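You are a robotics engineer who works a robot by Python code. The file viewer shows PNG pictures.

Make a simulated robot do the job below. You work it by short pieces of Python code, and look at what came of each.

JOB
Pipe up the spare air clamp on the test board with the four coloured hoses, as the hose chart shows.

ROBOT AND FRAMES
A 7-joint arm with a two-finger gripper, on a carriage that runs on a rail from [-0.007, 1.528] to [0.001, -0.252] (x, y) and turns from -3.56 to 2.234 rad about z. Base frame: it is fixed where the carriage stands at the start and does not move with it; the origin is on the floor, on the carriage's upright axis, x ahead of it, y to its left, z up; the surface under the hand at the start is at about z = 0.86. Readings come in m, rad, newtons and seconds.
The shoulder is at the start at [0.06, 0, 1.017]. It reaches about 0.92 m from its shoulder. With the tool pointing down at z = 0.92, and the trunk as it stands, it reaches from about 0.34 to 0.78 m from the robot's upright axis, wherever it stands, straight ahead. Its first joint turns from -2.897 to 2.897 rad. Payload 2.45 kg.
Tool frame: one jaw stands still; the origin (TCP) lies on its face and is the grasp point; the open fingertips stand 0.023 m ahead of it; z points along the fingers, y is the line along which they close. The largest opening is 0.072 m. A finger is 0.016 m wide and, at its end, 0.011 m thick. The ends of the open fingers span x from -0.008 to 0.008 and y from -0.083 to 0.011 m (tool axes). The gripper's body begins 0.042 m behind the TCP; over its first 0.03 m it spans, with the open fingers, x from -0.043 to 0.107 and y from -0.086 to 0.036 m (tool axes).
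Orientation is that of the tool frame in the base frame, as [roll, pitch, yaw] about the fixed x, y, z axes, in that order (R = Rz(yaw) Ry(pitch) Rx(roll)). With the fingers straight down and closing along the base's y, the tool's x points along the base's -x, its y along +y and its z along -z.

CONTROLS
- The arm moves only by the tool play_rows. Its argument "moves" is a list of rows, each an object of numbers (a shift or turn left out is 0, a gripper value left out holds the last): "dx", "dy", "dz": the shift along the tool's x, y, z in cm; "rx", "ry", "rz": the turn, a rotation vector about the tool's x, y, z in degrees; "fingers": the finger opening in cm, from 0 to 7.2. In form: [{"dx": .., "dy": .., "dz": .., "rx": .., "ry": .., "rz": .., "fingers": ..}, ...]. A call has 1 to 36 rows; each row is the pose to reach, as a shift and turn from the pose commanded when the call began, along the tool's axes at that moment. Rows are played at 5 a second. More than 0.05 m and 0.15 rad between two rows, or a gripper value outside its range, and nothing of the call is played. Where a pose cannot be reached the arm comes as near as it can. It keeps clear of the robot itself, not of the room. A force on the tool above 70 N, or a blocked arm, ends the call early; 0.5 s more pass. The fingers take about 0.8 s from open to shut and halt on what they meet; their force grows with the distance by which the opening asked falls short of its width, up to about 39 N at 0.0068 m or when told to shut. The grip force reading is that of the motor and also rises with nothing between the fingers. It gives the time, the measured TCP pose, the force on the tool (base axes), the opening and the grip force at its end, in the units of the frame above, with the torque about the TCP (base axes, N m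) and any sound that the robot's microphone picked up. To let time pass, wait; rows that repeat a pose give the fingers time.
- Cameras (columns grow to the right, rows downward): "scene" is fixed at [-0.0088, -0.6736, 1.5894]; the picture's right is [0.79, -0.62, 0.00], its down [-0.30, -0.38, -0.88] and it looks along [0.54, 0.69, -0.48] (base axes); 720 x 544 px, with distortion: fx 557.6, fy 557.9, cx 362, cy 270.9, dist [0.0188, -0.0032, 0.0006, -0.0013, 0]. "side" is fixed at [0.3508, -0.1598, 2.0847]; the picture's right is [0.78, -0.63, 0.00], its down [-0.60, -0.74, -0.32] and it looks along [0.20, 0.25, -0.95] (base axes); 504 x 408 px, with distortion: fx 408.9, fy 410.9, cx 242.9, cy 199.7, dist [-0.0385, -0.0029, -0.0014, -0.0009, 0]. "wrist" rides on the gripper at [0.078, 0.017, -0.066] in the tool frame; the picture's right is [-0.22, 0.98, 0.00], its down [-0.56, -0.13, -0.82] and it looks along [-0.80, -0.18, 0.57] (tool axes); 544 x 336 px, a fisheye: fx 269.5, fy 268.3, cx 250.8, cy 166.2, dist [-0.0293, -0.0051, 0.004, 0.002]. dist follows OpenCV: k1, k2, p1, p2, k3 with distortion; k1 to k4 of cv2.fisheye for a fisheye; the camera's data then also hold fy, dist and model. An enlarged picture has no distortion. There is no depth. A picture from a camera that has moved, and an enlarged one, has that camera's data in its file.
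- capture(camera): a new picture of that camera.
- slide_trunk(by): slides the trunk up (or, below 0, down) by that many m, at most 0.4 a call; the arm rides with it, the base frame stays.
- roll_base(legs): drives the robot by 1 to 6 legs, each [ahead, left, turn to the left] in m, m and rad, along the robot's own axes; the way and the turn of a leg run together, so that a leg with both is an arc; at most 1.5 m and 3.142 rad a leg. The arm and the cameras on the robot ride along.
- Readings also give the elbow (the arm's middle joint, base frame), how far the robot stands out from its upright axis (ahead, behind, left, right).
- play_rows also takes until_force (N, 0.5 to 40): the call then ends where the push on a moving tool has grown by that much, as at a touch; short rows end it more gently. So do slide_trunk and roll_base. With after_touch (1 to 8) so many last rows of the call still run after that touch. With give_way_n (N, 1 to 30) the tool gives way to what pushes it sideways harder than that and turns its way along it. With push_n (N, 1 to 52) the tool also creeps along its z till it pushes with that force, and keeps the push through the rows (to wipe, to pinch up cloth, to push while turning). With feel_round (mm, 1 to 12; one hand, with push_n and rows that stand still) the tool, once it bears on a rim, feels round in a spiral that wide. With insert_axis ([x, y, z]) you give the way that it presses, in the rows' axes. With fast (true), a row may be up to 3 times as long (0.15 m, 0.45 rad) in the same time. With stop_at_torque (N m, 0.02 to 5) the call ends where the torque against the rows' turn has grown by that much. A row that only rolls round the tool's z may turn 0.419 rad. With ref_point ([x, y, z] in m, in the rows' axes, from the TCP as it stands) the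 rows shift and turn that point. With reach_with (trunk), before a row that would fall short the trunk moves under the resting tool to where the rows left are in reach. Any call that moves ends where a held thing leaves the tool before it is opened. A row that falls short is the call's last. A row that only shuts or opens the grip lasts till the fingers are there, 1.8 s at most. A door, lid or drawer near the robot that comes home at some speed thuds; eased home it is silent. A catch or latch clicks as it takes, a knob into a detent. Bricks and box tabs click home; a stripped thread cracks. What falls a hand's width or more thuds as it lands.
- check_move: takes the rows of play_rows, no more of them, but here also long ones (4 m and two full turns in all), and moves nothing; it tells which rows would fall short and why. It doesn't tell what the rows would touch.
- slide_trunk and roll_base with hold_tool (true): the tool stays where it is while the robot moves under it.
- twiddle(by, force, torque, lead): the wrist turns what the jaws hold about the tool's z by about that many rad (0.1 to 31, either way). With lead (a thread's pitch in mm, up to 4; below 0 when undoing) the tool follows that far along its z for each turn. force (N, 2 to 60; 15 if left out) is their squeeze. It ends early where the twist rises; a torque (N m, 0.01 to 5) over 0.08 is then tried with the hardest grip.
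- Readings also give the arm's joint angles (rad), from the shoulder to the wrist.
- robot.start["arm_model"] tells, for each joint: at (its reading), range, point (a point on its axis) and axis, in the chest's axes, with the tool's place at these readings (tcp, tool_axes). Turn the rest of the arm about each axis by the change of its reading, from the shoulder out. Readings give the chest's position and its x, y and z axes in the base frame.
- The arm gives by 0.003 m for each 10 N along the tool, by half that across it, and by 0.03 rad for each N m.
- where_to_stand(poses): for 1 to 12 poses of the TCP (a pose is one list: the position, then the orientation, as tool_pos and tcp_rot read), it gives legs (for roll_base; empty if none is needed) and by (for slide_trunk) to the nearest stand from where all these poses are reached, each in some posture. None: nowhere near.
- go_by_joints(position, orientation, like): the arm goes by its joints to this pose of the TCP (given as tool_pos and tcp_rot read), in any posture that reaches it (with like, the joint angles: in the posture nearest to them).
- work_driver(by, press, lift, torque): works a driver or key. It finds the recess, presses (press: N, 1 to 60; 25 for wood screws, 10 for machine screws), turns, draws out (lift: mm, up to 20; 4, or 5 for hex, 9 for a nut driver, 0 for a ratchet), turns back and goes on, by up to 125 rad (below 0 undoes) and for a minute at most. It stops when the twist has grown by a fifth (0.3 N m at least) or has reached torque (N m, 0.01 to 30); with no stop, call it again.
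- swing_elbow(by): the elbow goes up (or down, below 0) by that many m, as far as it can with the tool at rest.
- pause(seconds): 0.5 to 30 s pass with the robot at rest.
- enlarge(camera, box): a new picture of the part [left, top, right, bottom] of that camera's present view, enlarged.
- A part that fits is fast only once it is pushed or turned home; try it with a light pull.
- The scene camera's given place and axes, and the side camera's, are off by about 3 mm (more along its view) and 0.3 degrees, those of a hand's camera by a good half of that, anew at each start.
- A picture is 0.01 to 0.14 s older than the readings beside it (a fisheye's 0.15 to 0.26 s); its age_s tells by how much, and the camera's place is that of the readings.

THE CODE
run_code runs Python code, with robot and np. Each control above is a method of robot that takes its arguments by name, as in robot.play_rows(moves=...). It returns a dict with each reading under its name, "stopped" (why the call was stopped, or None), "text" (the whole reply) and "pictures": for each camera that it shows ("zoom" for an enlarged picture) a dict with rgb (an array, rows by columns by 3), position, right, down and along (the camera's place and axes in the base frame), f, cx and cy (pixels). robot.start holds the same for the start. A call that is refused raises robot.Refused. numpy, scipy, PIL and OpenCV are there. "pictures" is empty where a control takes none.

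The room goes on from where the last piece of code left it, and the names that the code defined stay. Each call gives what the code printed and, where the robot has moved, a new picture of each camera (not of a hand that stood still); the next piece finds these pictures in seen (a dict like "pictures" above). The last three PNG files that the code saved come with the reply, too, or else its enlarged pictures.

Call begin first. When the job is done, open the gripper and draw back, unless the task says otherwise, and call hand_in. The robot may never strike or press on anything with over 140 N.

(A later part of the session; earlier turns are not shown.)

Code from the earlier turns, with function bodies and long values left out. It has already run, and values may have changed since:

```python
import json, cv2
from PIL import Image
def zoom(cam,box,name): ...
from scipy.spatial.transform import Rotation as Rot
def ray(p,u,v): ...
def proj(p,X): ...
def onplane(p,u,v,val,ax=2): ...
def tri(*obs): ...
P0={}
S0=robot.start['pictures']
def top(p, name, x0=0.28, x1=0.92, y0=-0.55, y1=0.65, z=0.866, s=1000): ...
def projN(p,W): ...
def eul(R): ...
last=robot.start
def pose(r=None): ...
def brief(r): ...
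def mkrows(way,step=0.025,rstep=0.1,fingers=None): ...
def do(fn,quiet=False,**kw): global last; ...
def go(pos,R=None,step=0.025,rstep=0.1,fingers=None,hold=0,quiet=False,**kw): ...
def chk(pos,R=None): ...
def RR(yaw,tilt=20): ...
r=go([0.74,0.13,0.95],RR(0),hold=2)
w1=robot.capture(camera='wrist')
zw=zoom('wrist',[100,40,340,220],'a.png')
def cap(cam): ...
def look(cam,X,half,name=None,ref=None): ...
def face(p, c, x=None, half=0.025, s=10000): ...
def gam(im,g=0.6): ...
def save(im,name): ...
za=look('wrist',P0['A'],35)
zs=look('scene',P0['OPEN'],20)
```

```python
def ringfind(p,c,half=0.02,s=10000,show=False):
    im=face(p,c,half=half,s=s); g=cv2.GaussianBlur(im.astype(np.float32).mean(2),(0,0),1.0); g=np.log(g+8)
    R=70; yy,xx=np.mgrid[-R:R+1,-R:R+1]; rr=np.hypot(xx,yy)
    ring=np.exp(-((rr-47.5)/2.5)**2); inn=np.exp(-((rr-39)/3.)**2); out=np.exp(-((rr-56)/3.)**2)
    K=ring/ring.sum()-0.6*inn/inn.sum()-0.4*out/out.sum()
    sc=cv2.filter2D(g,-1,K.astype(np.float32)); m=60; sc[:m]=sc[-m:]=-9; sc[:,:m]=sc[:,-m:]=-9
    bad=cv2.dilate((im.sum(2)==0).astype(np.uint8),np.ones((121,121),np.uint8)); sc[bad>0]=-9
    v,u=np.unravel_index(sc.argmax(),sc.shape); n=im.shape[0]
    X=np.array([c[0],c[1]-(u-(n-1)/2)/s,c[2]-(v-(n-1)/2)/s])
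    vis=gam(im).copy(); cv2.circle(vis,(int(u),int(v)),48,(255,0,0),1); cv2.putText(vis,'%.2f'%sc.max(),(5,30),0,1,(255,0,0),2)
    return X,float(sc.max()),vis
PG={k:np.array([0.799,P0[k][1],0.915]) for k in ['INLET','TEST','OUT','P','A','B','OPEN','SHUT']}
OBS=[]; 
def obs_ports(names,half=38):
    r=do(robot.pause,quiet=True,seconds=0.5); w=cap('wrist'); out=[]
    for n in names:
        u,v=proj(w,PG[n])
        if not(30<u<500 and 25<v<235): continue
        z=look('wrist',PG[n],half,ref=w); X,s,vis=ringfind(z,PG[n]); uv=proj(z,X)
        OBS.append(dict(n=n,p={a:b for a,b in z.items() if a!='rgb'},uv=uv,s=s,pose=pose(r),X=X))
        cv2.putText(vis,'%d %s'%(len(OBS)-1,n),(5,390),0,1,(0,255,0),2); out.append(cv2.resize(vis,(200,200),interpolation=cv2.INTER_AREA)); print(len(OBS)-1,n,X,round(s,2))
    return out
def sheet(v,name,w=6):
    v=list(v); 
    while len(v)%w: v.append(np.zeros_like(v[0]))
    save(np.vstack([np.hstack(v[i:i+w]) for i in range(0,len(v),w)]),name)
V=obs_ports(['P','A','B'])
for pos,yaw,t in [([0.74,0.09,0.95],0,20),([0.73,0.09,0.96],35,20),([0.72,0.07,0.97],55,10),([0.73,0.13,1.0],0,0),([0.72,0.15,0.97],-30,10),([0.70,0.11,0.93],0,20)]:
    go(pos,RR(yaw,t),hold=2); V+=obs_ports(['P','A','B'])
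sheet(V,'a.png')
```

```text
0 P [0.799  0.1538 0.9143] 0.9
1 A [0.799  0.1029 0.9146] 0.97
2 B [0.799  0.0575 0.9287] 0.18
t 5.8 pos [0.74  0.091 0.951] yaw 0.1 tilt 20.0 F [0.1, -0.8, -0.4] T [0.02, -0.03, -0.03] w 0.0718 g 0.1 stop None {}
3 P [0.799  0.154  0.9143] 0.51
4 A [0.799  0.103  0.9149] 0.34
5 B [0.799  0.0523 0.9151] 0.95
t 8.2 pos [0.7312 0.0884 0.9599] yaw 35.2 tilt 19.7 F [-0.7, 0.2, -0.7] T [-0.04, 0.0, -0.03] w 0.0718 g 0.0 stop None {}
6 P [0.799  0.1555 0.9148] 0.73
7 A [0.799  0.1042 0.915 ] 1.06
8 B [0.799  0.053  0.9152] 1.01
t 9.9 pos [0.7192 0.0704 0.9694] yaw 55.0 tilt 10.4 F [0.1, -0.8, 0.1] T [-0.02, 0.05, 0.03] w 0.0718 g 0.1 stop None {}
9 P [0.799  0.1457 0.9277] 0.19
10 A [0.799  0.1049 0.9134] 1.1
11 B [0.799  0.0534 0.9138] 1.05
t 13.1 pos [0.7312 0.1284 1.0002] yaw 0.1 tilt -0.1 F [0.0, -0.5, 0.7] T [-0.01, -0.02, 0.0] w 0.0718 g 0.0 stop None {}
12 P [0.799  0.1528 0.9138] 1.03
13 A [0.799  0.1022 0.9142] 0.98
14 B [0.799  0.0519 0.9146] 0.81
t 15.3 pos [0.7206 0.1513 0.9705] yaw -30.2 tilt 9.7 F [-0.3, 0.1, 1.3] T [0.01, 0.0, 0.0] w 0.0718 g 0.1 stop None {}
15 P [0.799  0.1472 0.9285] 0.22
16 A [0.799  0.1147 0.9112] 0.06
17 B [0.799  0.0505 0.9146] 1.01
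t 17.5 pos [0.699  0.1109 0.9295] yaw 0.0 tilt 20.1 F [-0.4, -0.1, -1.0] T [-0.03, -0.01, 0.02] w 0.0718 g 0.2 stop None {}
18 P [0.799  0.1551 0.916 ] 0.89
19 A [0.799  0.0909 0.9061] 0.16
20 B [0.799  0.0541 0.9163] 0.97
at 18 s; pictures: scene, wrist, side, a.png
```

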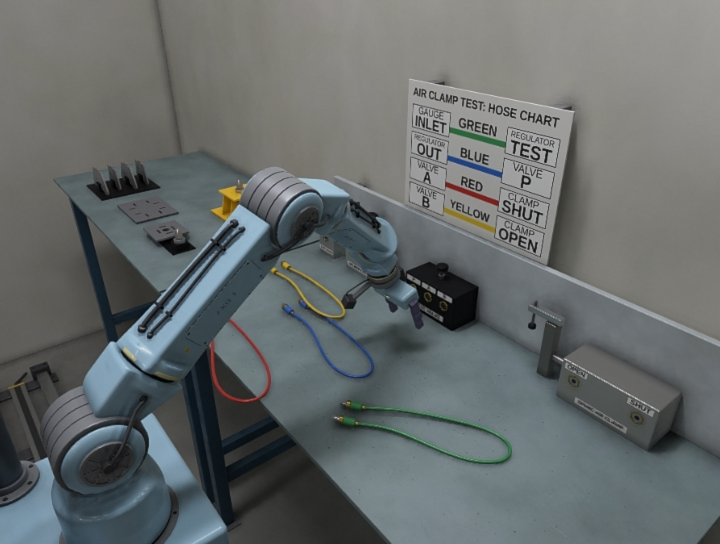

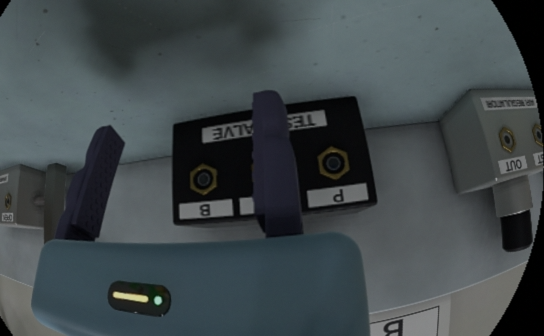

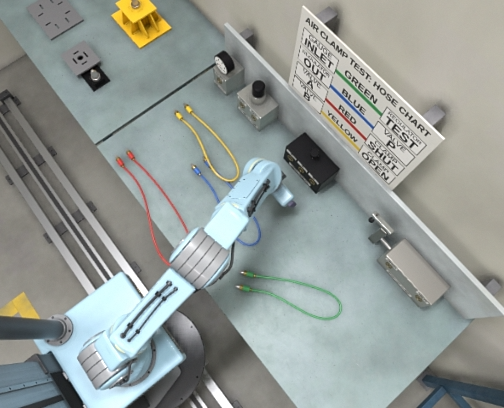

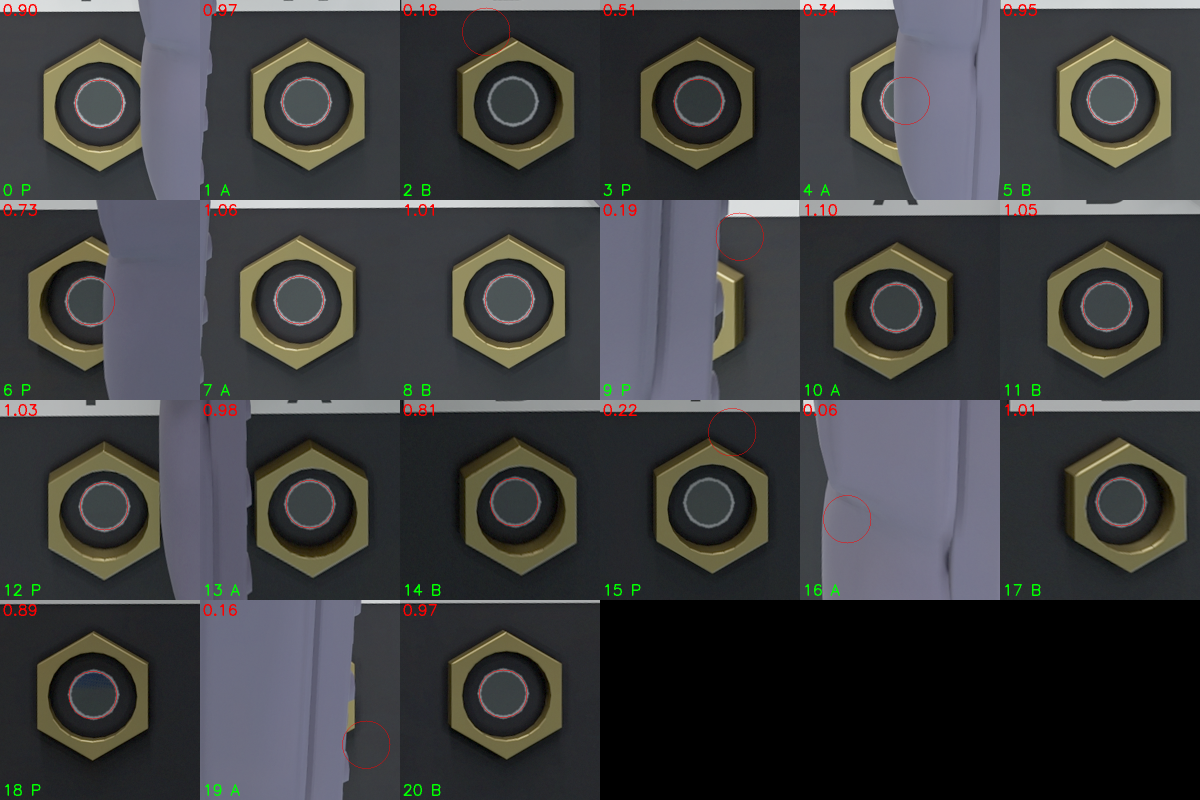

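```python
_face=face
def face(p,c,x=None,half=0.025,s=10000):
    q=dict(p); q['rgb']=np.maximum(p['rgb'],1); im=_face(q,c,x,half,s); return im
def ringfind(p,c,half=0.02,s=10000,show=False):
    im=face(p,c,half=half,s=s); g=cv2.GaussianBlur(im.astype(np.float32).mean(2),(0,0),1.0); g=np.log(g+8)
    R=70; yy,xx=np.mgrid[-R:R+1,-R:R+1]; rr=np.hypot(xx,yy)
    ring=np.exp(-((rr-47.5)/2.5)**2); inn=np.exp(-((rr-39)/3.)**2); out=np.exp(-((rr-56)/3.)**2)
    K=ring/ring.sum()-0.6*inn/inn.sum()-0.4*out/out.sum()
    sc=cv2.filter2D(g,-1,K.astype(np.float32)); m=110; sc[:m]=sc[-m:]=-9; sc[:,:m]=sc[:,-m:]=-9
    v,u=np.unravel_index(sc.argmax(),sc.shape); n=im.shape[0]
    X=np.array([c[0],c[1]-(u-(n-1)/2)/s,c[2]-(v-(n-1)/2)/s])
    vis=gam(im).copy(); cv2.circle(vis,(int(u),int(v)),48,(255,0,0),1); cv2.putText(vis,'%.2f'%sc.max(),(5,30),0,1,(255,0,0),2)
    return X,float(sc.max()),vis
for o in OBS[:21]: o['ok']=o['s']>0.5
for o in OBS[::3]:
    p,R=o['pose']; print(R.T@(o['p']['position']-p), R.T@o['p']['along'],R.T@o['p']['right'])
go([0.66,0.0,1.05],RR(0))
do(robot.roll_base,legs=[[0.001,-0.245,0]]); print(last['robot x, y, heading'])
V=[]
for pos,yaw,t in [([0.74,-0.255,0.95],0,20),([0.73,-0.30,0.96],35,20),([0.72,-0.31,0.98],-25,10),([0.74,-0.375,0.95],0,20),([0.72,-0.42,0.96],30,20)]:
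    go(pos,RR(yaw,t),hold=2); V+=obs_ports(['OPEN','SHUT'])
sheet(V,'a.png')
```

```text
[ 0.0772  0.0181 -0.0651] [-0.7996 -0.1766  0.5741] [-0.215   0.9767  0.0011]
[ 0.0773  0.0168 -0.0655] [-0.8005 -0.1766  0.5727] [-0.2153  0.9765  0.0002]
[ 0.078   0.018  -0.0654] [-0.8001 -0.1787  0.5726] [-0.2172  0.9761  0.0011]
[ 0.0773  0.0172 -0.0656] [-0.7994 -0.1748  0.5748] [-0.2151  0.9766 -0.002 ]
[ 0.0776  0.0169 -0.0653] [-0.7994 -0.1758  0.5744] [-0.2151  0.9766 -0.0004]
[ 0.0791  0.0163 -0.0656] [-0.799  -0.1793  0.5739] [-0.2197  0.9756 -0.0009]
[ 0.0772  0.0179 -0.0651] [-0.8006 -0.1764  0.5726] [-0.2162  0.9764 -0.0015]
t 19.9 pos [ 0.6571 -0.0024  1.0499] yaw 0.0 tilt 20.1 F [-0.2, 0.7, 0.3] T [0.02, 0.01, 0.01] w 0.0718 g 0.1 stop None {}
t 21.9 pos [ 0.6584 -0.2478  1.0499] yaw 0.1 tilt 20.1 F [0.8, 0.6, 0.2] T [0.0, 0.01, -0.04] w 0.0718 g 0.1 stop None {}
[-0.0011, -0.245, -0.002]
t 23.7 pos [ 0.7402 -0.255   0.9495] yaw 0.1 tilt 20.1 F [1.1, -0.6, -0.4] T [0.01, -0.03, -0.01] w 0.0718 g 0.1 stop None {}
21 OPEN [ 0.799  -0.2768  0.9156] 0.49
22 SHUT [ 0.799  -0.4014  0.9127] 0.08
t 26.1 pos [ 0.7328 -0.3011  0.9587] yaw 35.2 tilt 20.0 F [-0.3, 0.9, 0.3] T [0.0, -0.02, -0.01] w 0.0718 g 0.1 stop None {}
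23 OPEN [ 0.799  -0.2774  0.9163] 0.58
24 SHUT [ 0.799  -0.3988  0.9163] 0.52
t 29.5 pos [ 0.7175 -0.3087  0.9817] yaw -25.1 tilt 9.8 F [0.8, -0.5, 1.0] T [0.01, -0.02, 0.0] w 0.0718 g 0.1 stop None {}
25 OPEN [ 0.799  -0.277   0.9162] 0.55
26 SHUT [ 0.799  -0.3963  0.9163] 0.53
t 31.4 pos [ 0.7399 -0.3743  0.9511] yaw -0.0 tilt 19.9 F [-0.1, -0.8, 0.1] T [0.01, 0.03, -0.02] w 0.0718 g 0.0 stop None {}
27 OPEN [ 0.799  -0.2766  0.9169] 0.63
28 SHUT [ 0.799  -0.397   0.9173] 0.5
t 33.8 pos [ 0.7197 -0.4211  0.9596] yaw 30.1 tilt 20.2 F [-0.1, -0.1, 0.3] T [0.0, 0.0, 0.0] w 0.0718 g 0.1 stop None {}
29 OPEN [ 0.799  -0.2752  0.9156] 0.6
30 SHUT [ 0.799  -0.3969  0.9161] 0.58
at 34 s; pictures: scene, wrist, side, a.png
```

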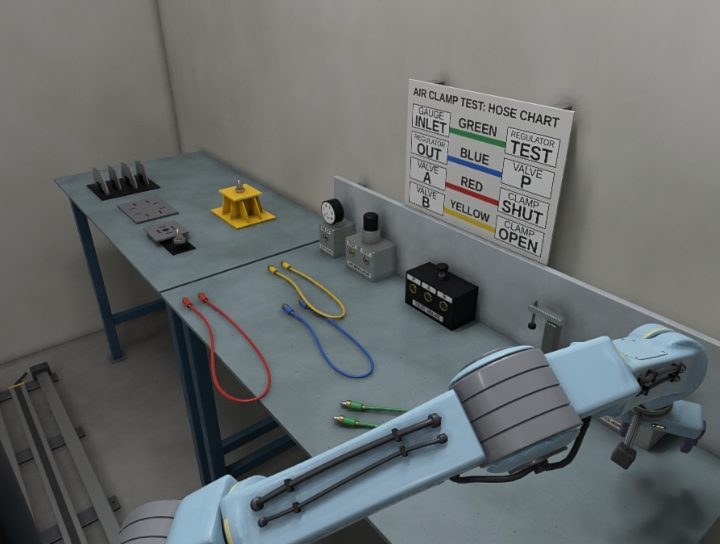

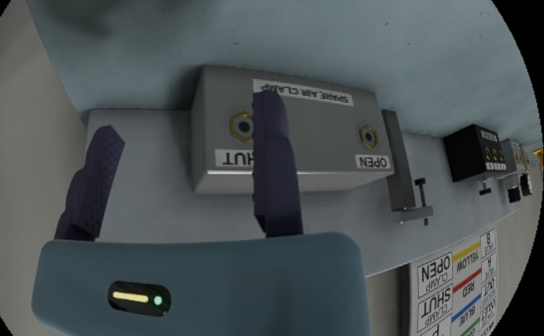

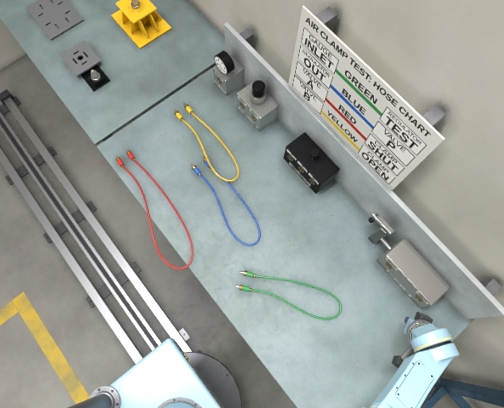

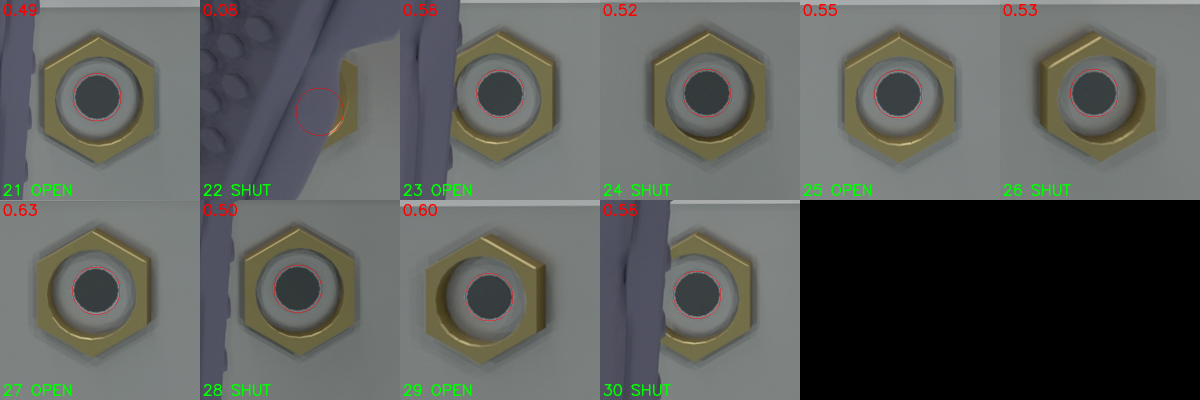

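```python
for o in OBS[21:]: o['ok']=o['s']>0.4
go([0.735,-0.375,0.95],RR(0),hold=2)
p0,R0=pose(); cur=np.zeros(3); D=[]
for d in [(0,0,0),(0,0.003,0),(0,0.006,0),(0,0.003,0),(0,0.0,0),(0,0,0.003),(0,0,0.0),(0,0,-0.003),(0,0,0),(0,0.001,0),(0,0.002,0),(0,0.001,0),(0,0,0)]:
    d=np.array(d); t=R0.T@(d-cur)*100; cur=d
    r=do(robot.play_rows,quiet=True,moves=[dict(dx=t[0],dy=t[1],dz=t[2])]*3)
    w=cap('wrist'); z=look('wrist',PG['SHUT'],38,ref=w)
    if not D: w0=w
    q=dict(z); 
    for k in ('position','right','down','along'): q[k]=w0[k]
    q['position']=w0['position']+d
    X,s,_=ringfind(q,PG['SHUT'])
    p,R=pose(r); D.append(1)
    print(d*1000,'tool',np.round((p-p0-d)*1000,1),'rot',np.round(np.degrees(Rot.from_matrix(R@R0.T).as_rotvec()),2),'cam',np.round((w['position']-w0['position']-d)*1000,1),np.round((w['along']-w0['along'])*57.3,2),'img',X[1:]*1000)
```

```text
t 36.1 pos [ 0.7367 -0.3752  0.9497] yaw -0.0 tilt 20.0 F [0.2, -0.3, 0.9] T [-0.06, 0.02, 0.01] w 0.0718 g 0.0 stop None {}
[0 0 0] tool [0.  0.  0.1] rot [-0.    0.    0.13] cam [0. 0. 0.] [0. 0. 0.] img [-397.2289  917.45  ]
[0. 3. 0.] tool [-0.8 -0.2 -1.6] rot [-0.06  0.11  0.1 ] cam [-1.8  1.  -1.4] [-0.02 -0.09 -0.01] img [-396.3289  918.15  ]
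[0. 6. 0.] tool [-1.2 -0.8  0.1] rot [-0.06  0.11  0.1 ] cam [-1.4  0.8 -0.1] [-0.06 -0.1  -0.12] img [-395.8289  916.95  ]
[0. 3. 0.] tool [-2.4 -0.1  0.4] rot [-0.    0.    0.13] cam [-2.5  2.   0.4] [-0.01  0.   -0.03] img [-396.7289  917.75  ]
[0. 0. 0.] tool [-0.7  0.1  1.2] rot [-0.    0.    0.13] cam [-3.   0.1  0.7] [-0.03 -0.11 -0.03] img [-397.0289  917.45  ]
[0. 0. 3.] tool [-0.1 -0.4  0.2] rot [-0.    0.    0.13] cam [-1.6  0.  -0.5] [-0.03 -0.06 -0.05] img [-396.5289  917.85  ]
[0. 0. 0.] tool [-1.1  0.9 -0.6] rot [-0.    0.    0.13] cam [-1.2  0.9 -0.6] [ 0.   -0.07  0.06] img [-396.5289  918.05  ]
[ 0.  0. -3.] tool [-1.6 -1.5 -1.1] rot [-0.06  0.11  0.16] cam [-2.5  0.5 -0.1] [-0.02 -0.02 -0.03] img [-396.9289  917.65  ]
[0 0 0] tool [-1.8 -0.1  0.5] rot [ 0.   -0.06  0.18] cam [-2.6  0.5 -0.5] [-0.01 -0.01  0.01] img [-396.8289  917.65  ]
[0. 1. 0.] tool [-2.3 -0.3 -0.7] rot [-0.    0.11  0.07] cam [-2.1  1.  -1.1] [-0.07 -0.13 -0.16] img [-397.2289  917.95  ]
[0. 2. 0.] tool [-2.3 -1.3 -0.6] rot [-0.12 -0.    0.08] cam [-2.1  0.  -0.9] [-0.07 -0.13 -0.15] img [-396.1289  917.75  ]
[0. 1. 0.] tool [-1.  -1.1 -1. ] rot [-0.12 -0.    0.08] cam [-1.8  1.4  0.9] [-0.02 -0.02 -0.06] img [-396.6289  917.25  ]
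[0 0 0] tool [-0.4  0.7 -0.4] rot [-0.12 -0.    0.08] cam [-2.3  0.4 -0.6] [-0.03 -0.12 -0.03] img [-396.7289  917.85  ]
at 45 s; pictures: scene, wrist, side, 158_zoom.png, 161_zoom.png, 164_zoom.png
```

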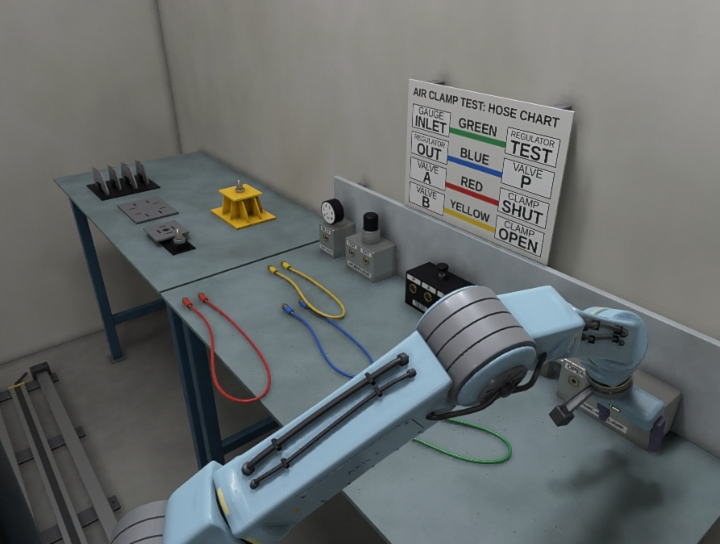

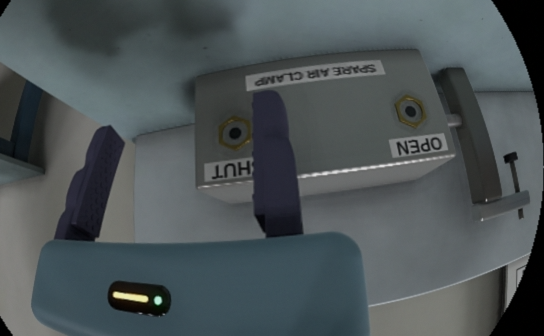

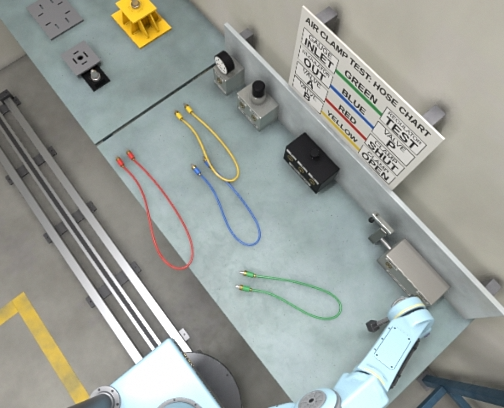

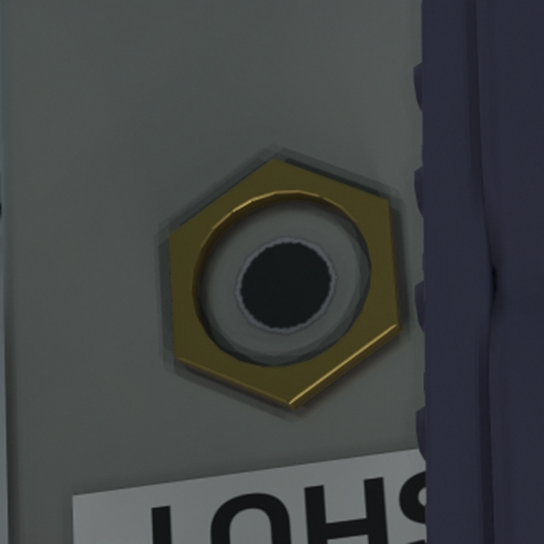

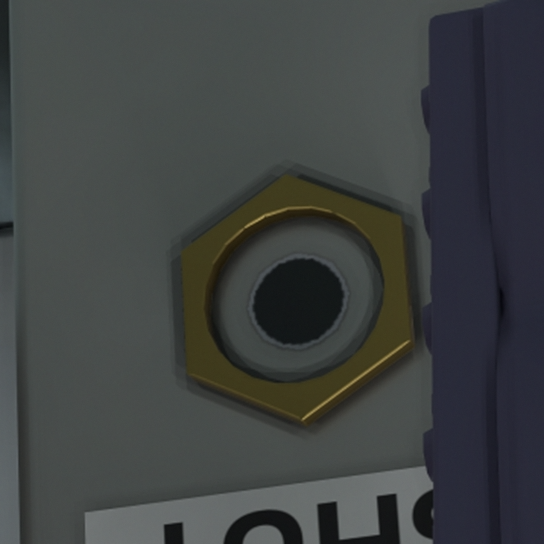

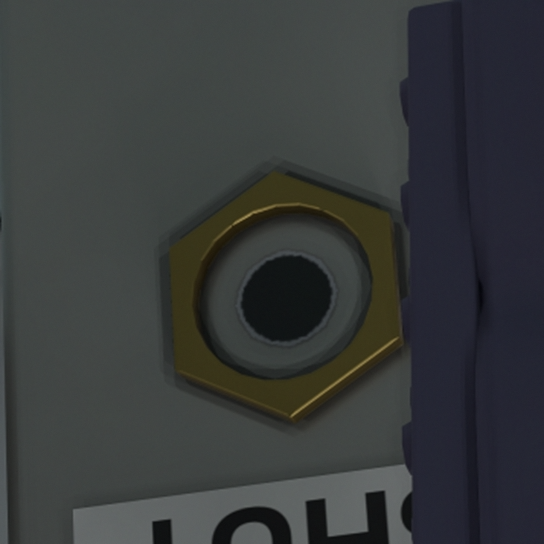

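```python
EST=None; NK=1
def meas(r): return np.array(r['tool_pos'],float),Rot.from_euler('xyz',r['tcp_rot']).as_matrix()
EST=meas(last)
def pose(r=None):
    return (EST[0].copy(),EST[1].copy()) if r is None else meas(r)
def do(fn,quiet=False,blend=True,**kw):
    global last,EST,NK
    r=fn(**kw); last=r; pm,Rm=meas(r); nm=getattr(fn,'__name__','')
    if 'moves' in kw and not r['stopped'] and not any(k in kw for k in('push_n','give_way_n','ref_point','reach_with')):
        m=kw['moves'][-1]; p,R=EST
        d=np.array([m.get(k,0) for k in('dx','dy','dz')])/100; pp=p+R@d; Rp=R@Rot.from_rotvec(np.radians([m.get(k,0) for k in('rx','ry','rz')])).as_matrix()
        NK=min(NK+1,4) if np.linalg.norm(d)<0.08 else 2
        g=1/NK if blend else 0
        if blend and np.linalg.norm(pm-pp)>0.005: g=1; NK=1; print('  !! off by',pm-pp)
        EST=(pp+g*(pm-pp),Rp@Rot.from_rotvec(g*Rot.from_matrix(Rp.T@Rm).as_rotvec()).as_matrix())
    elif 'seconds' in kw: pass
    else: EST=(pm,Rm); NK=1
    if not quiet: brief(r)
    return r
def brief(r):
    p,R=meas(r)
    extra={k:r[k] for k in r if k not in KNOWN}
    print('t',r['time'],'pos',p,'est',EST[0],'yaw %.1f tilt %.1f'%(np.degrees(np.arctan2(-R[0,1],R[1,1])),np.degrees(np.arcsin(-R[2,0]))),'F',r.get('mean force',r['force']),'T',r['wrist_torque'],'w',r['gripper_width'],'g',r['grasp_force'],'stop',r['stopped'],extra or '')
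KNOWN=set(last.keys())|{'mean force','pictures'}
print(KNOWN)
def rail(y,**kw):
    y0=last['robot x, y, heading'][1]; h=last['robot x, y, heading'][2]; dy=y-y0
    r=do(robot.roll_base,legs=[[-0.0045*dy,dy,0]],**kw); print('base',r['robot x, y, heading']); return r
go([0.66,-0.25,1.08],RR(0))
rail(0.40)
V=[]
for pos,yaw,t in [([0.74,0.355,0.95],0,20),([0.73,0.36,0.96],35,20),([0.72,0.39,0.98],-25,10),([0.74,0.42,0.95],0,20),([0.72,0.47,0.96],30,20),([0.74,0.54,0.95],0,20),([0.72,0.55,0.97],-25,15)]:
    go(pos,RR(yaw,t),hold=2); n0=len(OBS); V+=obs_ports(['INLET','TEST','OUT'])
    for o in OBS[n0:]: o['pose']=pose(); o['ok']=o['s']>0.4
sheet(V,'a.png')
```

```text
{'wrist_torque', 'pictures', 'stands out', 'mean force', 'time', 'gripper_width', 'joint angles', 'elbow', 'robot x, y, heading', 'tool_pos', 'grasp_force', 'stopped', 'trunk travel left (down, up)', 'chest position', 'text', 'force', 'tcp_rot', "joints allow a turn about the tool's z of", 'chest axes'}
t 47.6 pos [ 0.6592 -0.2534  1.0814] est [ 0.6596 -0.2517  1.0807] yaw 0.1 tilt 20.0 F [-0.1, 0.1, 0.3] T [0.01, 0.03, 0.03] w 0.0718 g 0.1 stop None 
t 51.5 pos [0.6566 0.3921 1.0805] est [0.6566 0.3921 1.0805] yaw 0.2 tilt 20.0 F [-0.3, 0.7, 0.6] T [-0.01, 0.0, 0.0] w 0.0718 g 0.0 stop None 
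base [-0.0, 0.3987, -0.0]
t 53.3 pos [0.7417 0.3568 0.9499] est [0.7409 0.3559 0.9499] yaw 0.2 tilt 19.9 F [0.32, -0.18, 0.02] T [-0.05, -0.02, 0.0] w 0.0718 g 0.0 stop None 
31 INLET [0.799  0.5166 0.9142] 0.72
32 TEST [0.799  0.3936 0.9147] 0.49
33 OUT [0.799  0.3321 0.9149] 0.51
t 55.8 pos [0.7296 0.3607 0.96  ] est [0.7299 0.3602 0.96  ] yaw 34.9 tilt 19.8 F [-0.49, 0.38, 0.27] T [-0.02, 0.0, -0.03] w 0.0718 g 0.0 stop None 
34 INLET [0.799  0.5188 0.9143] 0.64
35 TEST [0.799  0.3945 0.9148] 0.35
36 OUT [0.799  0.3328 0.915 ] 0.54
t 59.1 pos [0.7192 0.3909 0.9795] est [0.7198 0.3902 0.9799] yaw -25.2 tilt 10.0 F [0.08, -0.15, -0.22] T [0.02, 0.01, -0.01] w 0.0718 g 0.0 stop None 
37 INLET [0.799  0.5146 0.9149] 0.7
38 TEST [0.799  0.3924 0.9153] 0.47
39 OUT [0.799  0.3316 0.9157] 0.47
t 61.1 pos [0.7398 0.4204 0.9512] est [0.7399 0.4201 0.9503] yaw -0.1 tilt 20.2 F [0.22, -0.01, -0.29] T [0.0, -0.02, 0.01] w 0.0718 g 0.0 stop None 
40 INLET [0.799  0.5158 0.9147] 0.65
41 TEST [0.799  0.3923 0.9147] 0.49
42 OUT [0.799  0.3307 0.9148] 0.64
t 63.2 pos [0.7204 0.4693 0.9604] est [0.7201 0.4698 0.9601] yaw 30.1 tilt 20.1 F [-0.07, 0.8, 0.29] T [-0.01, 0.0, -0.03] w 0.0718 g 0.0 stop None 
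43 INLET [0.799  0.5114 0.9204] 0.04
44 TEST [0.799  0.3912 0.9137] 0.58
45 OUT [0.799  0.3296 0.9139] 0.63
t 65.4 pos [0.7407 0.5394 0.9498] est [0.7402 0.5399 0.9499] yaw -0.2 tilt 19.7 F [-0.26, 0.25, -0.03] T [0.03, 0.03, 0.01] w 0.0718 g 0.2 stop None 
46 INLET [0.799  0.5118 0.9138] 0.55
47 TEST [0.799  0.3882 0.9141] 0.32
48 OUT [0.799  0.3269 0.9142] 0.6
t 67.5 pos [0.7205 0.5489 0.9703] est [0.7201 0.5497 0.9701] yaw -25.1 tilt 14.7 F [-0.07, -0.15, 0.12] T [-0.05, 0.0, 0.01] w 0.0718 g 0.0 stop None 
49 INLET [0.799  0.5227 0.9061] 0.04
50 TEST [0.799  0.388  0.9144] 0.63
51 OUT [0.799  0.3272 0.9148] 0.51
at 68 s; pictures: scene, wrist, side, a.png
```

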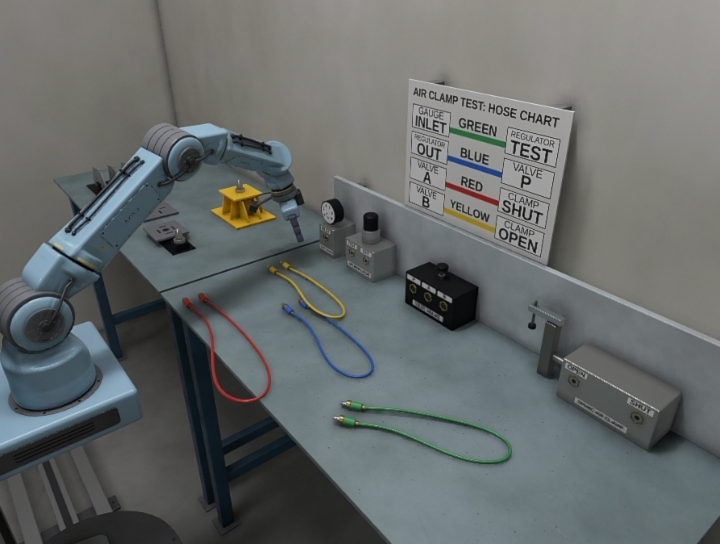

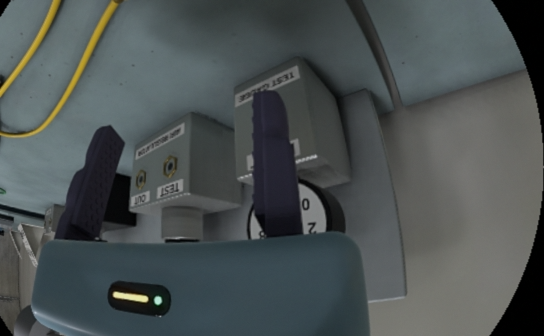

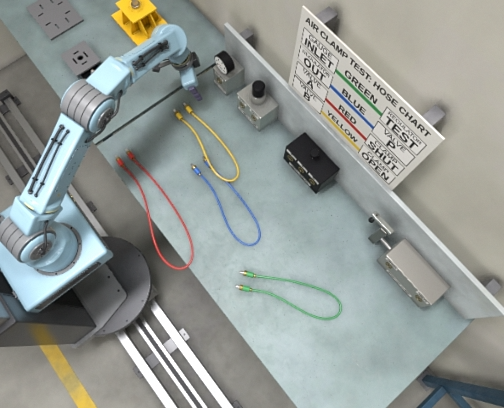

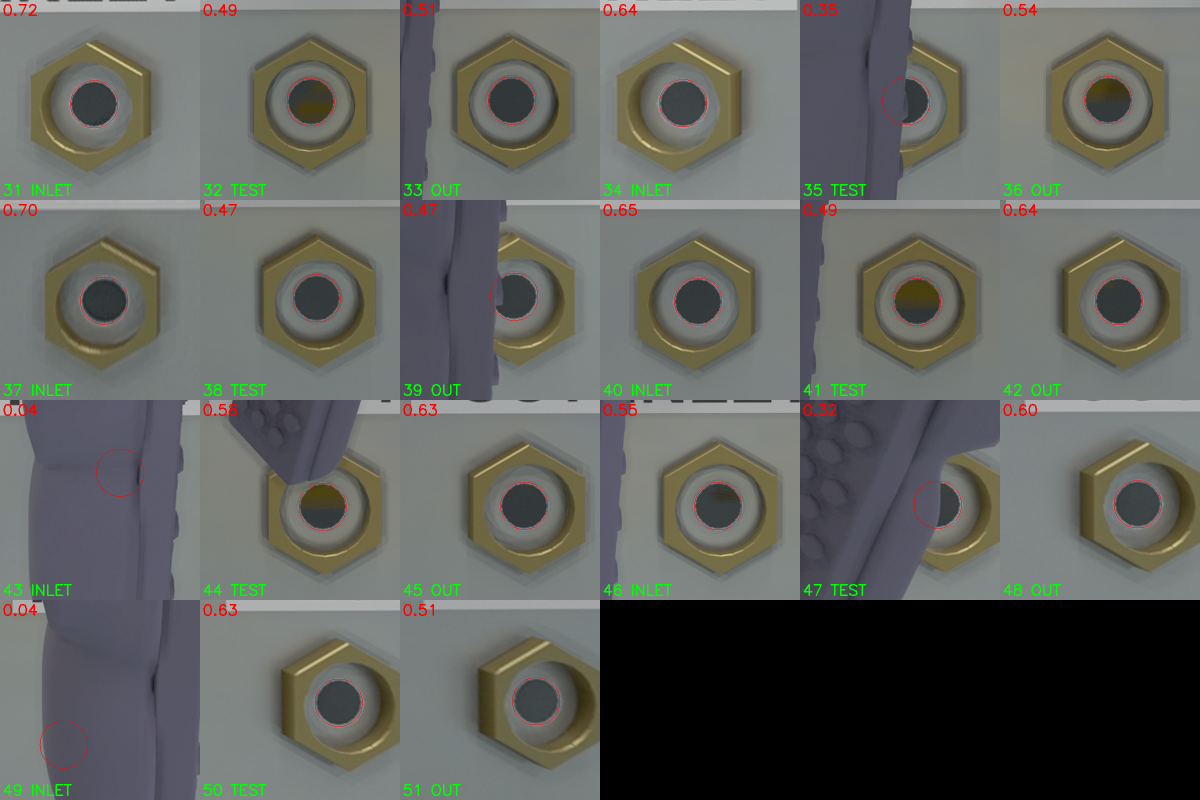

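```python
from scipy.optimize import least_squares
def axes(p): return np.stack([p['right'],p['down'],p['along']],1)
views=[]
for o in OBS:
    key=tuple(o['p']['position'])
    if not views or views[-1]['key']!=key: views.append(dict(key=key,pose=o['pose'],C=axes(o['p']),c=np.array(o['p']['position']),obs=[]))
    if o['ok']: views[-1]['obs'].append(o)
tc=np.mean([v['pose'][1].T@(v['c']-v['pose'][0]) for v in views],0)
Rc=Rot.from_matrix([v['pose'][1].T@v['C'] for v in views]).mean().as_matrix()
print(tc,Rc)
names=list(PG)
def unpack(x): return x[:3],x[3:6],x[6:30].reshape(8,3),x[30:].reshape(-1,6)
def res(x):
    dt,dr,PP,N=unpack(x); out=[dt/0.002,dr/0.004]
    for v,n in zip(views,N):
        p,R=v['pose']; R2=v['C']@Rc.T; Rm=Rot.from_matrix([R,R2]).mean().as_matrix(); pm=(p+v['c']-R2@tc)/2
        Rm=Rot.from_rotvec(n[3:]).as_matrix()@Rm; pm=pm+n[:3]
        c=pm+Rm@(tc+dt); C=Rm@Rc@Rot.from_rotvec(dr).as_matrix()
        out+=[n[:3]/0.0005,n[3:]/0.001]
        for o in v['obs']:
            d=C.T@(PP[names.index(o['n'])]-c); q=o['p']
            out.append((d[:2]/d[2]-(o['uv']-[q['cx'],q['cy']])/q['f'])/0.0008)
    return np.concatenate(out)
x0=np.concatenate([np.zeros(6),np.array([PG[n] for n in names]).ravel(),np.zeros(6*len(views))])
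sol=least_squares(res,x0,x_scale=1e-3); dt,dr,PP,N=unpack(sol.x)
sd=np.sqrt(np.diag(np.linalg.inv(sol.jac.T@sol.jac)))
print('cost',2*sol.cost,'dof',len(sol.fun)-len(x0)); print('dt',dt*1000,sd[:3]*1000,'dr',np.degrees(dr),np.degrees(sd[3:6]))
for i,n in enumerate(names): print(n,PP[i],sd[6+3*i:9+3*i]*1000)
print(np.round(N*1000,1))
```

```text
[ 0.0774  0.0172 -0.0655] [[-0.2172 -0.5597 -0.7997]
 [ 0.9761 -0.1247 -0.1778]
 [-0.0002 -0.8192  0.5734]]
cost 21.218368473334245 dof 58
dt [-0.2058 -1.867   1.5058] [0.6164 0.5383 1.2468] dr [ 0.0749  0.0422 -0.0809] [0.0824 0.1352 0.1165]
INLET [0.7954 0.5115 0.9145] [0.5962 0.5498 1.3125]
TEST [0.7956 0.3915 0.9151] [0.5807 0.499  1.3177]
OUT [0.796  0.3314 0.9152] [0.674  0.5171 1.3433]
P [0.7966 0.1515 0.9147] [0.5802 0.5231 1.3547]
A [0.7968 0.1016 0.9149] [0.54   0.504  1.3504]
B [0.7973 0.0517 0.9149] [0.5396 0.5221 1.3592]
OPEN [ 0.7986 -0.2786  0.9147] [0.6153 0.5274 1.3407]
SHUT [ 0.7989 -0.3985  0.9151] [0.6448 0.5513 1.3279]
[[ 0.2  0.1  0.3 -0.  -0.1  0. ]
 [ 0.2  0.1  0.4  0.3 -0.1 -0.1]
 [-0.2 -0.  -0.6 -0.1  0.2  0. ]
 [-0.   0.2  0.   0.  -0.   0.1]
 [-0.2  0.5  0.   0.   0.1  0.2]
 [ 0.1  0.1  0.1 -0.  -0.1  0.1]
 [-0.1 -1.  -0.3 -0.1  0.1 -0.4]
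 [-0.  -0.3  0.1 -0.  -0.  -0.1]
 [-0.   0.2 -0.  -0.1  0.   0.1]
 [ 0.   0.1  0.2 -0.2 -0.1  0.2]
 [-0.2  0.1 -0.4  0.1  0.1 -0. ]
 [ 0.2 -0.1  0.1  0.3 -0.1 -0.3]
 [-0.3  0.4  0.1 -0.1  0.   0.4]
 [ 0.  -0.1 -0.3  0.2  0.1 -0.2]
 [-0.3 -0.2 -0.3  0.2  0.2 -0.3]
 [ 0.2 -0.2  0.3 -0.3 -0.1  0. ]
 [ 0.1 -0.1  0.4 -0.2 -0.1  0. ]
 [ 0.2  0.1 -0.   0.  -0.   0.3]
 [ 0.   0.1 -0.1  0.1  0.   0. ]]
at 68 s; pictures: none, as the robot has not moved
```

```python
PORT={n:PP[i].copy() for i,n in enumerate(names)}
for n in PORT: PORT[n][2]=0.9149
TC=tc+dt; RC=Rc@Rot.from_rotvec(dr).as_matrix()
def fix(z,ps=None,tool=False):
    p,R=ps or pose()
    if tool: p,R=np.zeros(3),np.eye(3)
    q=dict(z); C=R@RC; q['position']=p+R@TC; q['right'],q['down'],q['along']=C[:,0],C[:,1],C[:,2]; return q
def wlook(X,half,name=None):
    w=fix(cap('wrist')); return fix(look('wrist',X,half,name,ref=w))
def plan(p,c,yaw,half=0.04,s=8000,z=None,grid=True):
    # top view round c at height z, plug direction up
    ps=np.radians(yaw); d=np.array([np.cos(ps),np.sin(ps),0]); rt=np.array([np.sin(ps),-np.cos(ps),0])
    c=np.array(c,float); 
    if z is not None: c[2]=z
    n=int(2*half*s); a=(np.arange(n)-n//2)/s; U,Vv=np.meshgrid(a,a); W=c+U[...,None]*rt-Vv[...,None]*d
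    uv=projN(p,W.reshape(-1,3)).reshape(n,n,2).astype(np.float32); im=gam(cv2.remap(np.ascontiguousarray(p['rgb']),uv[...,0],uv[...,1],cv2.INTER_CUBIC),0.8)
    if grid:
        for k in range(-int(half*100),int(half*100)+1):
            for j in range(-int(half*100),int(half*100)+1):
                cv2.drawMarker(im,(int(n//2+k*s/100),int(n//2+j*s/100)),(255,0,255) if k==0 or j==0 else (255,255,255),cv2.MARKER_CROSS,7,1)
    return im
go([0.68,0.52,1.0],RR(0),fingers=3.4)
go([0.648,0.515,0.93],RR(90),hold=2)
c=np.array([0.663,0.519,0.869])
za=wlook(c,60,'a.png'); save(plan(za,c,90),'b.png')
zb=look('side',c,25,'c.png')
```

```text
t 69.5 pos [0.6806 0.5195 1.0002] est [0.6802 0.5199 1.    ] yaw 0.3 tilt 20.1 F [-0.4, -0.6, 0.5] T [0.02, -0.03, 0.01] w 0.034 g 0.1 stop None 
t 73.2 pos [0.6492 0.5149 0.9296] est [0.6483 0.515  0.9299] yaw 90.1 tilt 20.1 F [0.0, 0.03, -0.12] T [-0.02, 0.0, -0.03] w 0.034 g 0.1 stop None
at 73 s; pictures: scene, wrist, side, a.png, b.png, c.png
```

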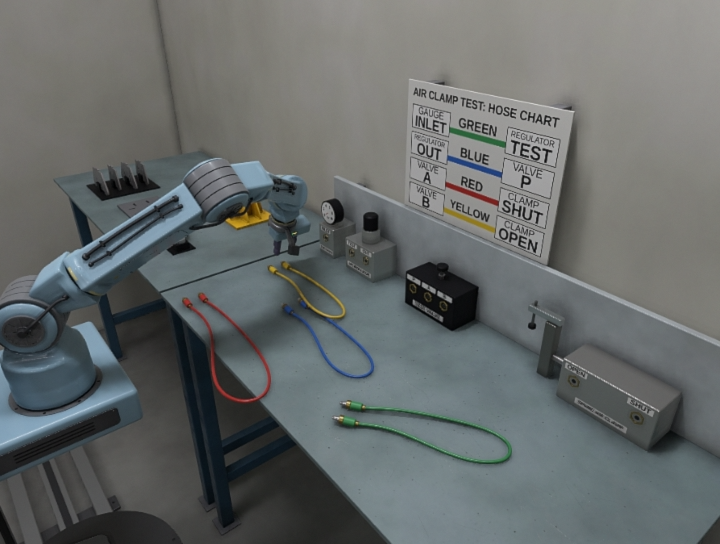

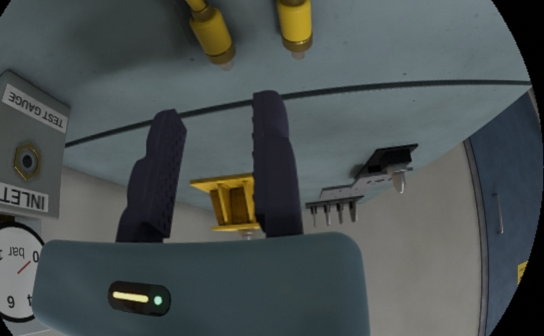

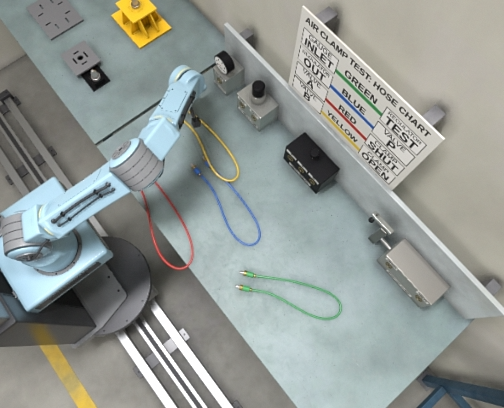

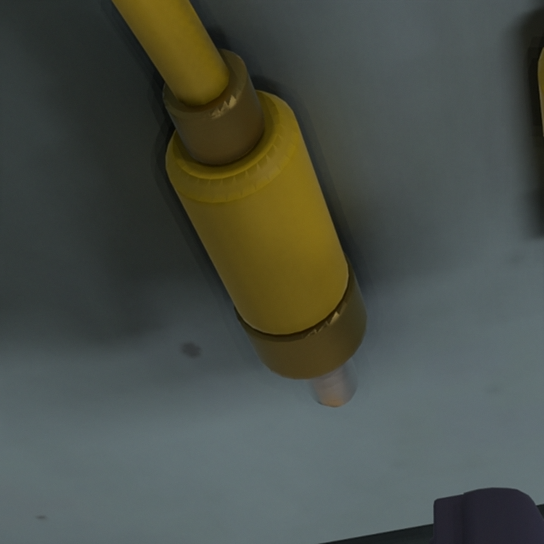

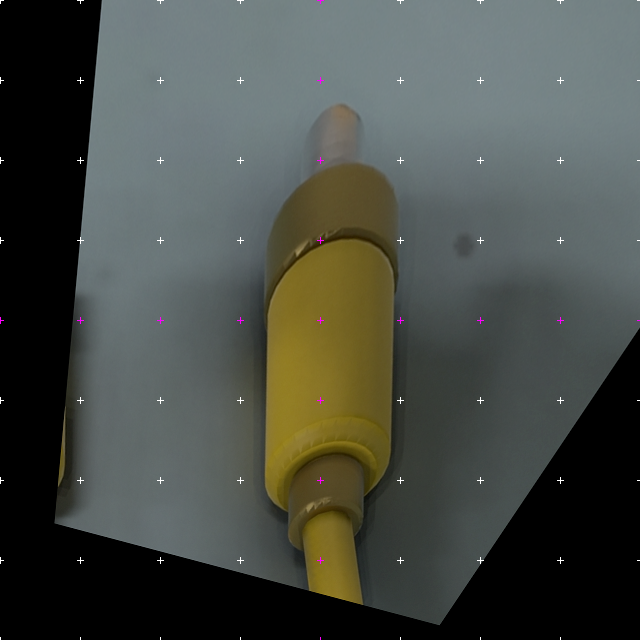

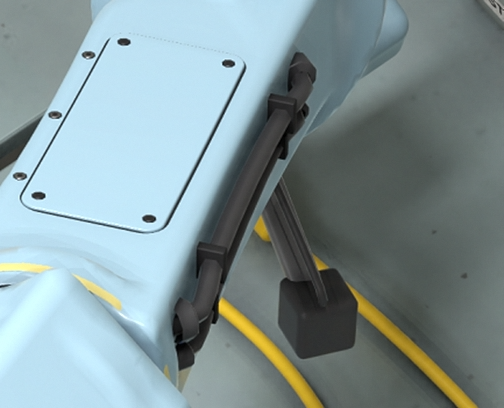

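```python
g1=np.array([0.472,-0.037,0.870])
zs=look('side',g1,20); zc=look('scene',g1,25)
save(np.hstack([plan(zs,g1,126,z=0.871),plan(zc,g1,126,z=0.871)]),'a.png')
save(zc['rgb'],'b.png')
print(zs['f'],zc['f'])
```

```text
4174.4 6115.4
at 73 s; pictures: a.png, b.png
```

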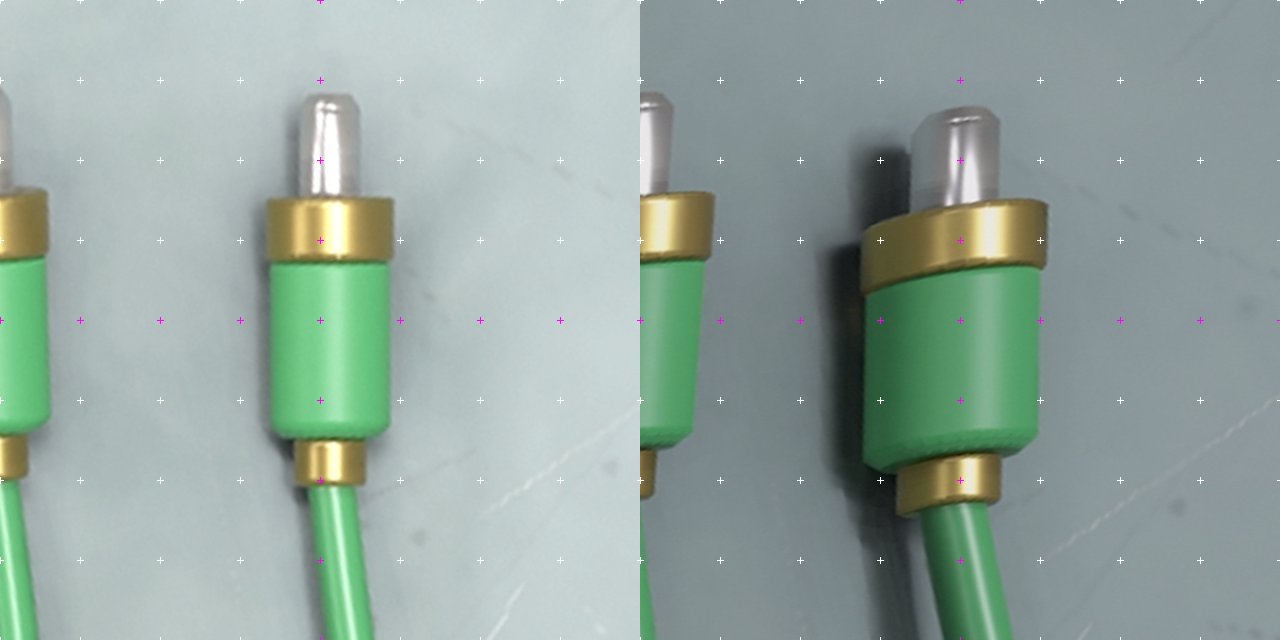

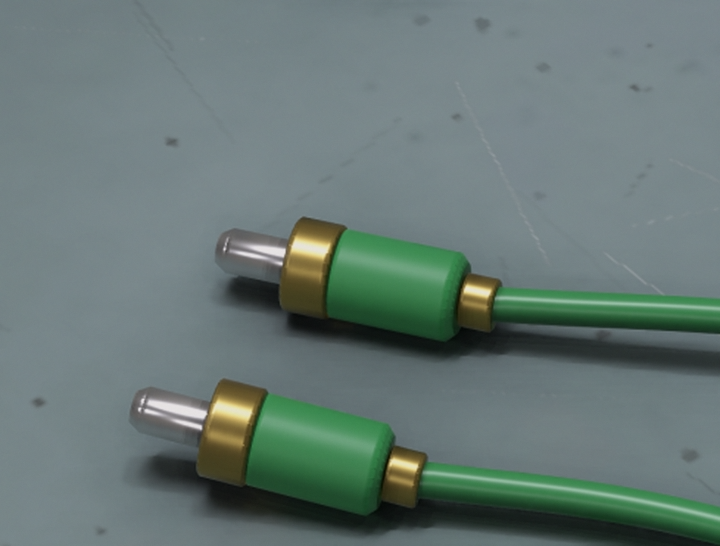

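```python
SEG=[(0.015,0.0267,0.0038),(0.007,0.015,0.008),(-0.013,0.007,0.0075),(-0.015,-0.013,0.0062),(-0.021,-0.015,0.0045)]
def dirv(yaw,pit=0):
    a,b=np.radians([yaw,pit]); return np.array([np.cos(a)*np.cos(b),np.sin(a)*np.cos(b),np.sin(b)])
def hidden(o,P,c,d):
    v=P-o; L=np.linalg.norm(v,axis=1); v=v/L[:,None]; h=np.zeros(len(P),bool)
    for t in np.arange(0.0006,0.05,0.0005):
        Q=P-v*t-c; s=Q@d; r=np.linalg.norm(Q-s[:,None]*d,axis=1)
        for a,b,R in SEG: h|=(s>a+1e-4)&(s<b-1e-4)&(r<R-1.5e-4)
    return h
def modelpts(o,c,d):
    w=o-c; w=w-(w@d)*d; D=np.linalg.norm(w); e1=w/D; e2=np.cross(d,e1); L=[]  # (s,r,angle,kind)
    for a,b,R in [SEG[0],SEG[1],SEG[2],SEG[4]]:
        an=np.arccos(R/D)
        for s in np.arange(a+0.0008,b-0.0004,0.0008): L+=[(s,R,an,0),(s,R,-an,0)]
    for s,R,n in [(0.015,0.0078,40),(0.007,0.0076,40),(-0.015,0.0045,24),(-0.021,0.0031,16),(0.028,0.0026,14)]:
        for an in np.arange(n)*2*np.pi/n: L.append((s,R,an,1))
    L=np.array(L); return L,e1
def mpos(L,c,d,e1):
    e1=e1-(e1@d)*d; e1/=np.linalg.norm(e1); e2=np.cross(d,e1); rad=np.cos(L[:,2:3])*e1+np.sin(L[:,2:3])*e2
    P=c+L[:,:1]*d+L[:,1:2]*rad; T=np.where(L[:,3:4]==0,d,np.cross(d,rad)); return P,T
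def feat(rgb):
    f=cv2.GaussianBlur(rgb.astype(np.float32),(0,0),1.2); l=np.log(f+12); m=l.mean(2,keepdims=True); return np.concatenate([(l-m)*1.5,m],2)
from scipy.ndimage import map_coordinates
def fitplug(pics,x0,sig,ranges=(0.003,0.002,0.001,0.0006,0.0006),occl=None):
    # x = cx,cy,cz,yaw,pitch ; sig = prior sd
    x0=np.array(x0,float); x=x0.copy(); sig=np.array(sig,float); F=[feat(p['rgb']) for p in pics]
    for rg in ranges:
        M=[]
        for p,f in zip(pics,F):
            o=np.array(p['position']); c=x[:3]; d=dirv(x[3],x[4]); L,e1=modelpts(o,c,d); P,T=mpos(L,c,d,e1); ok=~hidden(o,P,c,d)
            if occl is not None: ok&=~occl(o,P)
            uv=projN(p,P); t=projN(p,P+T*1e-4)-uv; t/=np.linalg.norm(t,axis=1,keepdims=True)+1e-12; n=np.stack([-t[:,1],t[:,0]],1)
            H,W=f.shape[:2]; ok&=(uv[:,0]>3)&(uv[:,0]<W-4)&(uv[:,1]>3)&(uv[:,1]<H-4)
            sc=p['f']/np.linalg.norm(o-c); k=np.arange(-rg*sc-1,rg*sc+1.01,0.5); S=uv[:,None]+k[None,:,None]*n[:,None]
            v=np.stack([map_coordinates(f[...,i],[S[...,1],S[...,0]],order=1,mode='nearest') for i in range(4)],-1)
            g=np.linalg.norm(np.gradient(v,axis=1),axis=2); g=g*np.exp(-0.5*(k/(rg*sc))**2); j=g.argmax(1); gm=g.max(1); ok&=gm>0.006
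            M.append((p,L[ok],e1,(uv+k[j][:,None]*n)[ok],n[ok],sc,np.minimum(gm[ok]/0.03,1)))
        def rs(x):
            out=[]
            for p,L,e1,m,n,sc,w in M:
                P,_=mpos(L,x[:3],dirv(x[3],x[4]),e1); e=((projN(p,P)-m)*n).sum(1)/sc/(rg/3); out.append(np.sqrt(w)*np.sign(e)*np.sqrt(np.log1p(e*e)))
            return np.concatenate(out+[(x-x0)/sig])
        x=least_squares(rs,x,x_scale=[1e-3]*3+[2,2]).x
    return x
def overlay(p,x,occl=None,g=0.75):
    im=gam(p['rgb'],g).copy(); o=np.array(p['position']); c=np.array(x[:3]); d=dirv(x[3],x[4]); L,e1=modelpts(o,c,d); P,T=mpos(L,c,d,e1); ok=~hidden(o,P,c,d)
    if occl is not None: ok&=~occl(o,P)
    for u,v in projN(p,P[ok]): cv2.circle(im,(int(round(u)),int(round(v))),1,(255,0,255),-1)
    return im
x=fitplug([za],[0.664,0.5155,0.868,90,0],[0.01,0.01,0.003,10,3]); print(x)
ia=overlay(za,x)
go([0.70,0.49,0.935],RR(125,10),hold=2)
zb=wlook(x[:3],55)
x2=fitplug([zb],x,[0.01,0.01,0.003,10,3]); print(x2)
x3=fitplug([za,zb],x,[0.01,0.01,0.003,10,3]); print(x3)
save(np.hstack([ia,overlay(zb,x2)]),'a.png')
```

```text
[ 0.6639  0.5135  0.8691 89.2331  0.6466]
t 75.2 pos [0.6971 0.489  0.9352] est [0.6993 0.4898 0.9351] yaw 125.0 tilt 10.0 F [-0.01, -0.2, -0.03] T [-0.02, 0.02, -0.02] w 0.034 g 0.0 stop None 
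[ 0.6648  0.5148  0.8675 90.0415 -0.1358]
[ 0.6646  0.5155  0.8672 89.3859  1.5358]
at 75 s; pictures: scene, wrist, side, a.png
```

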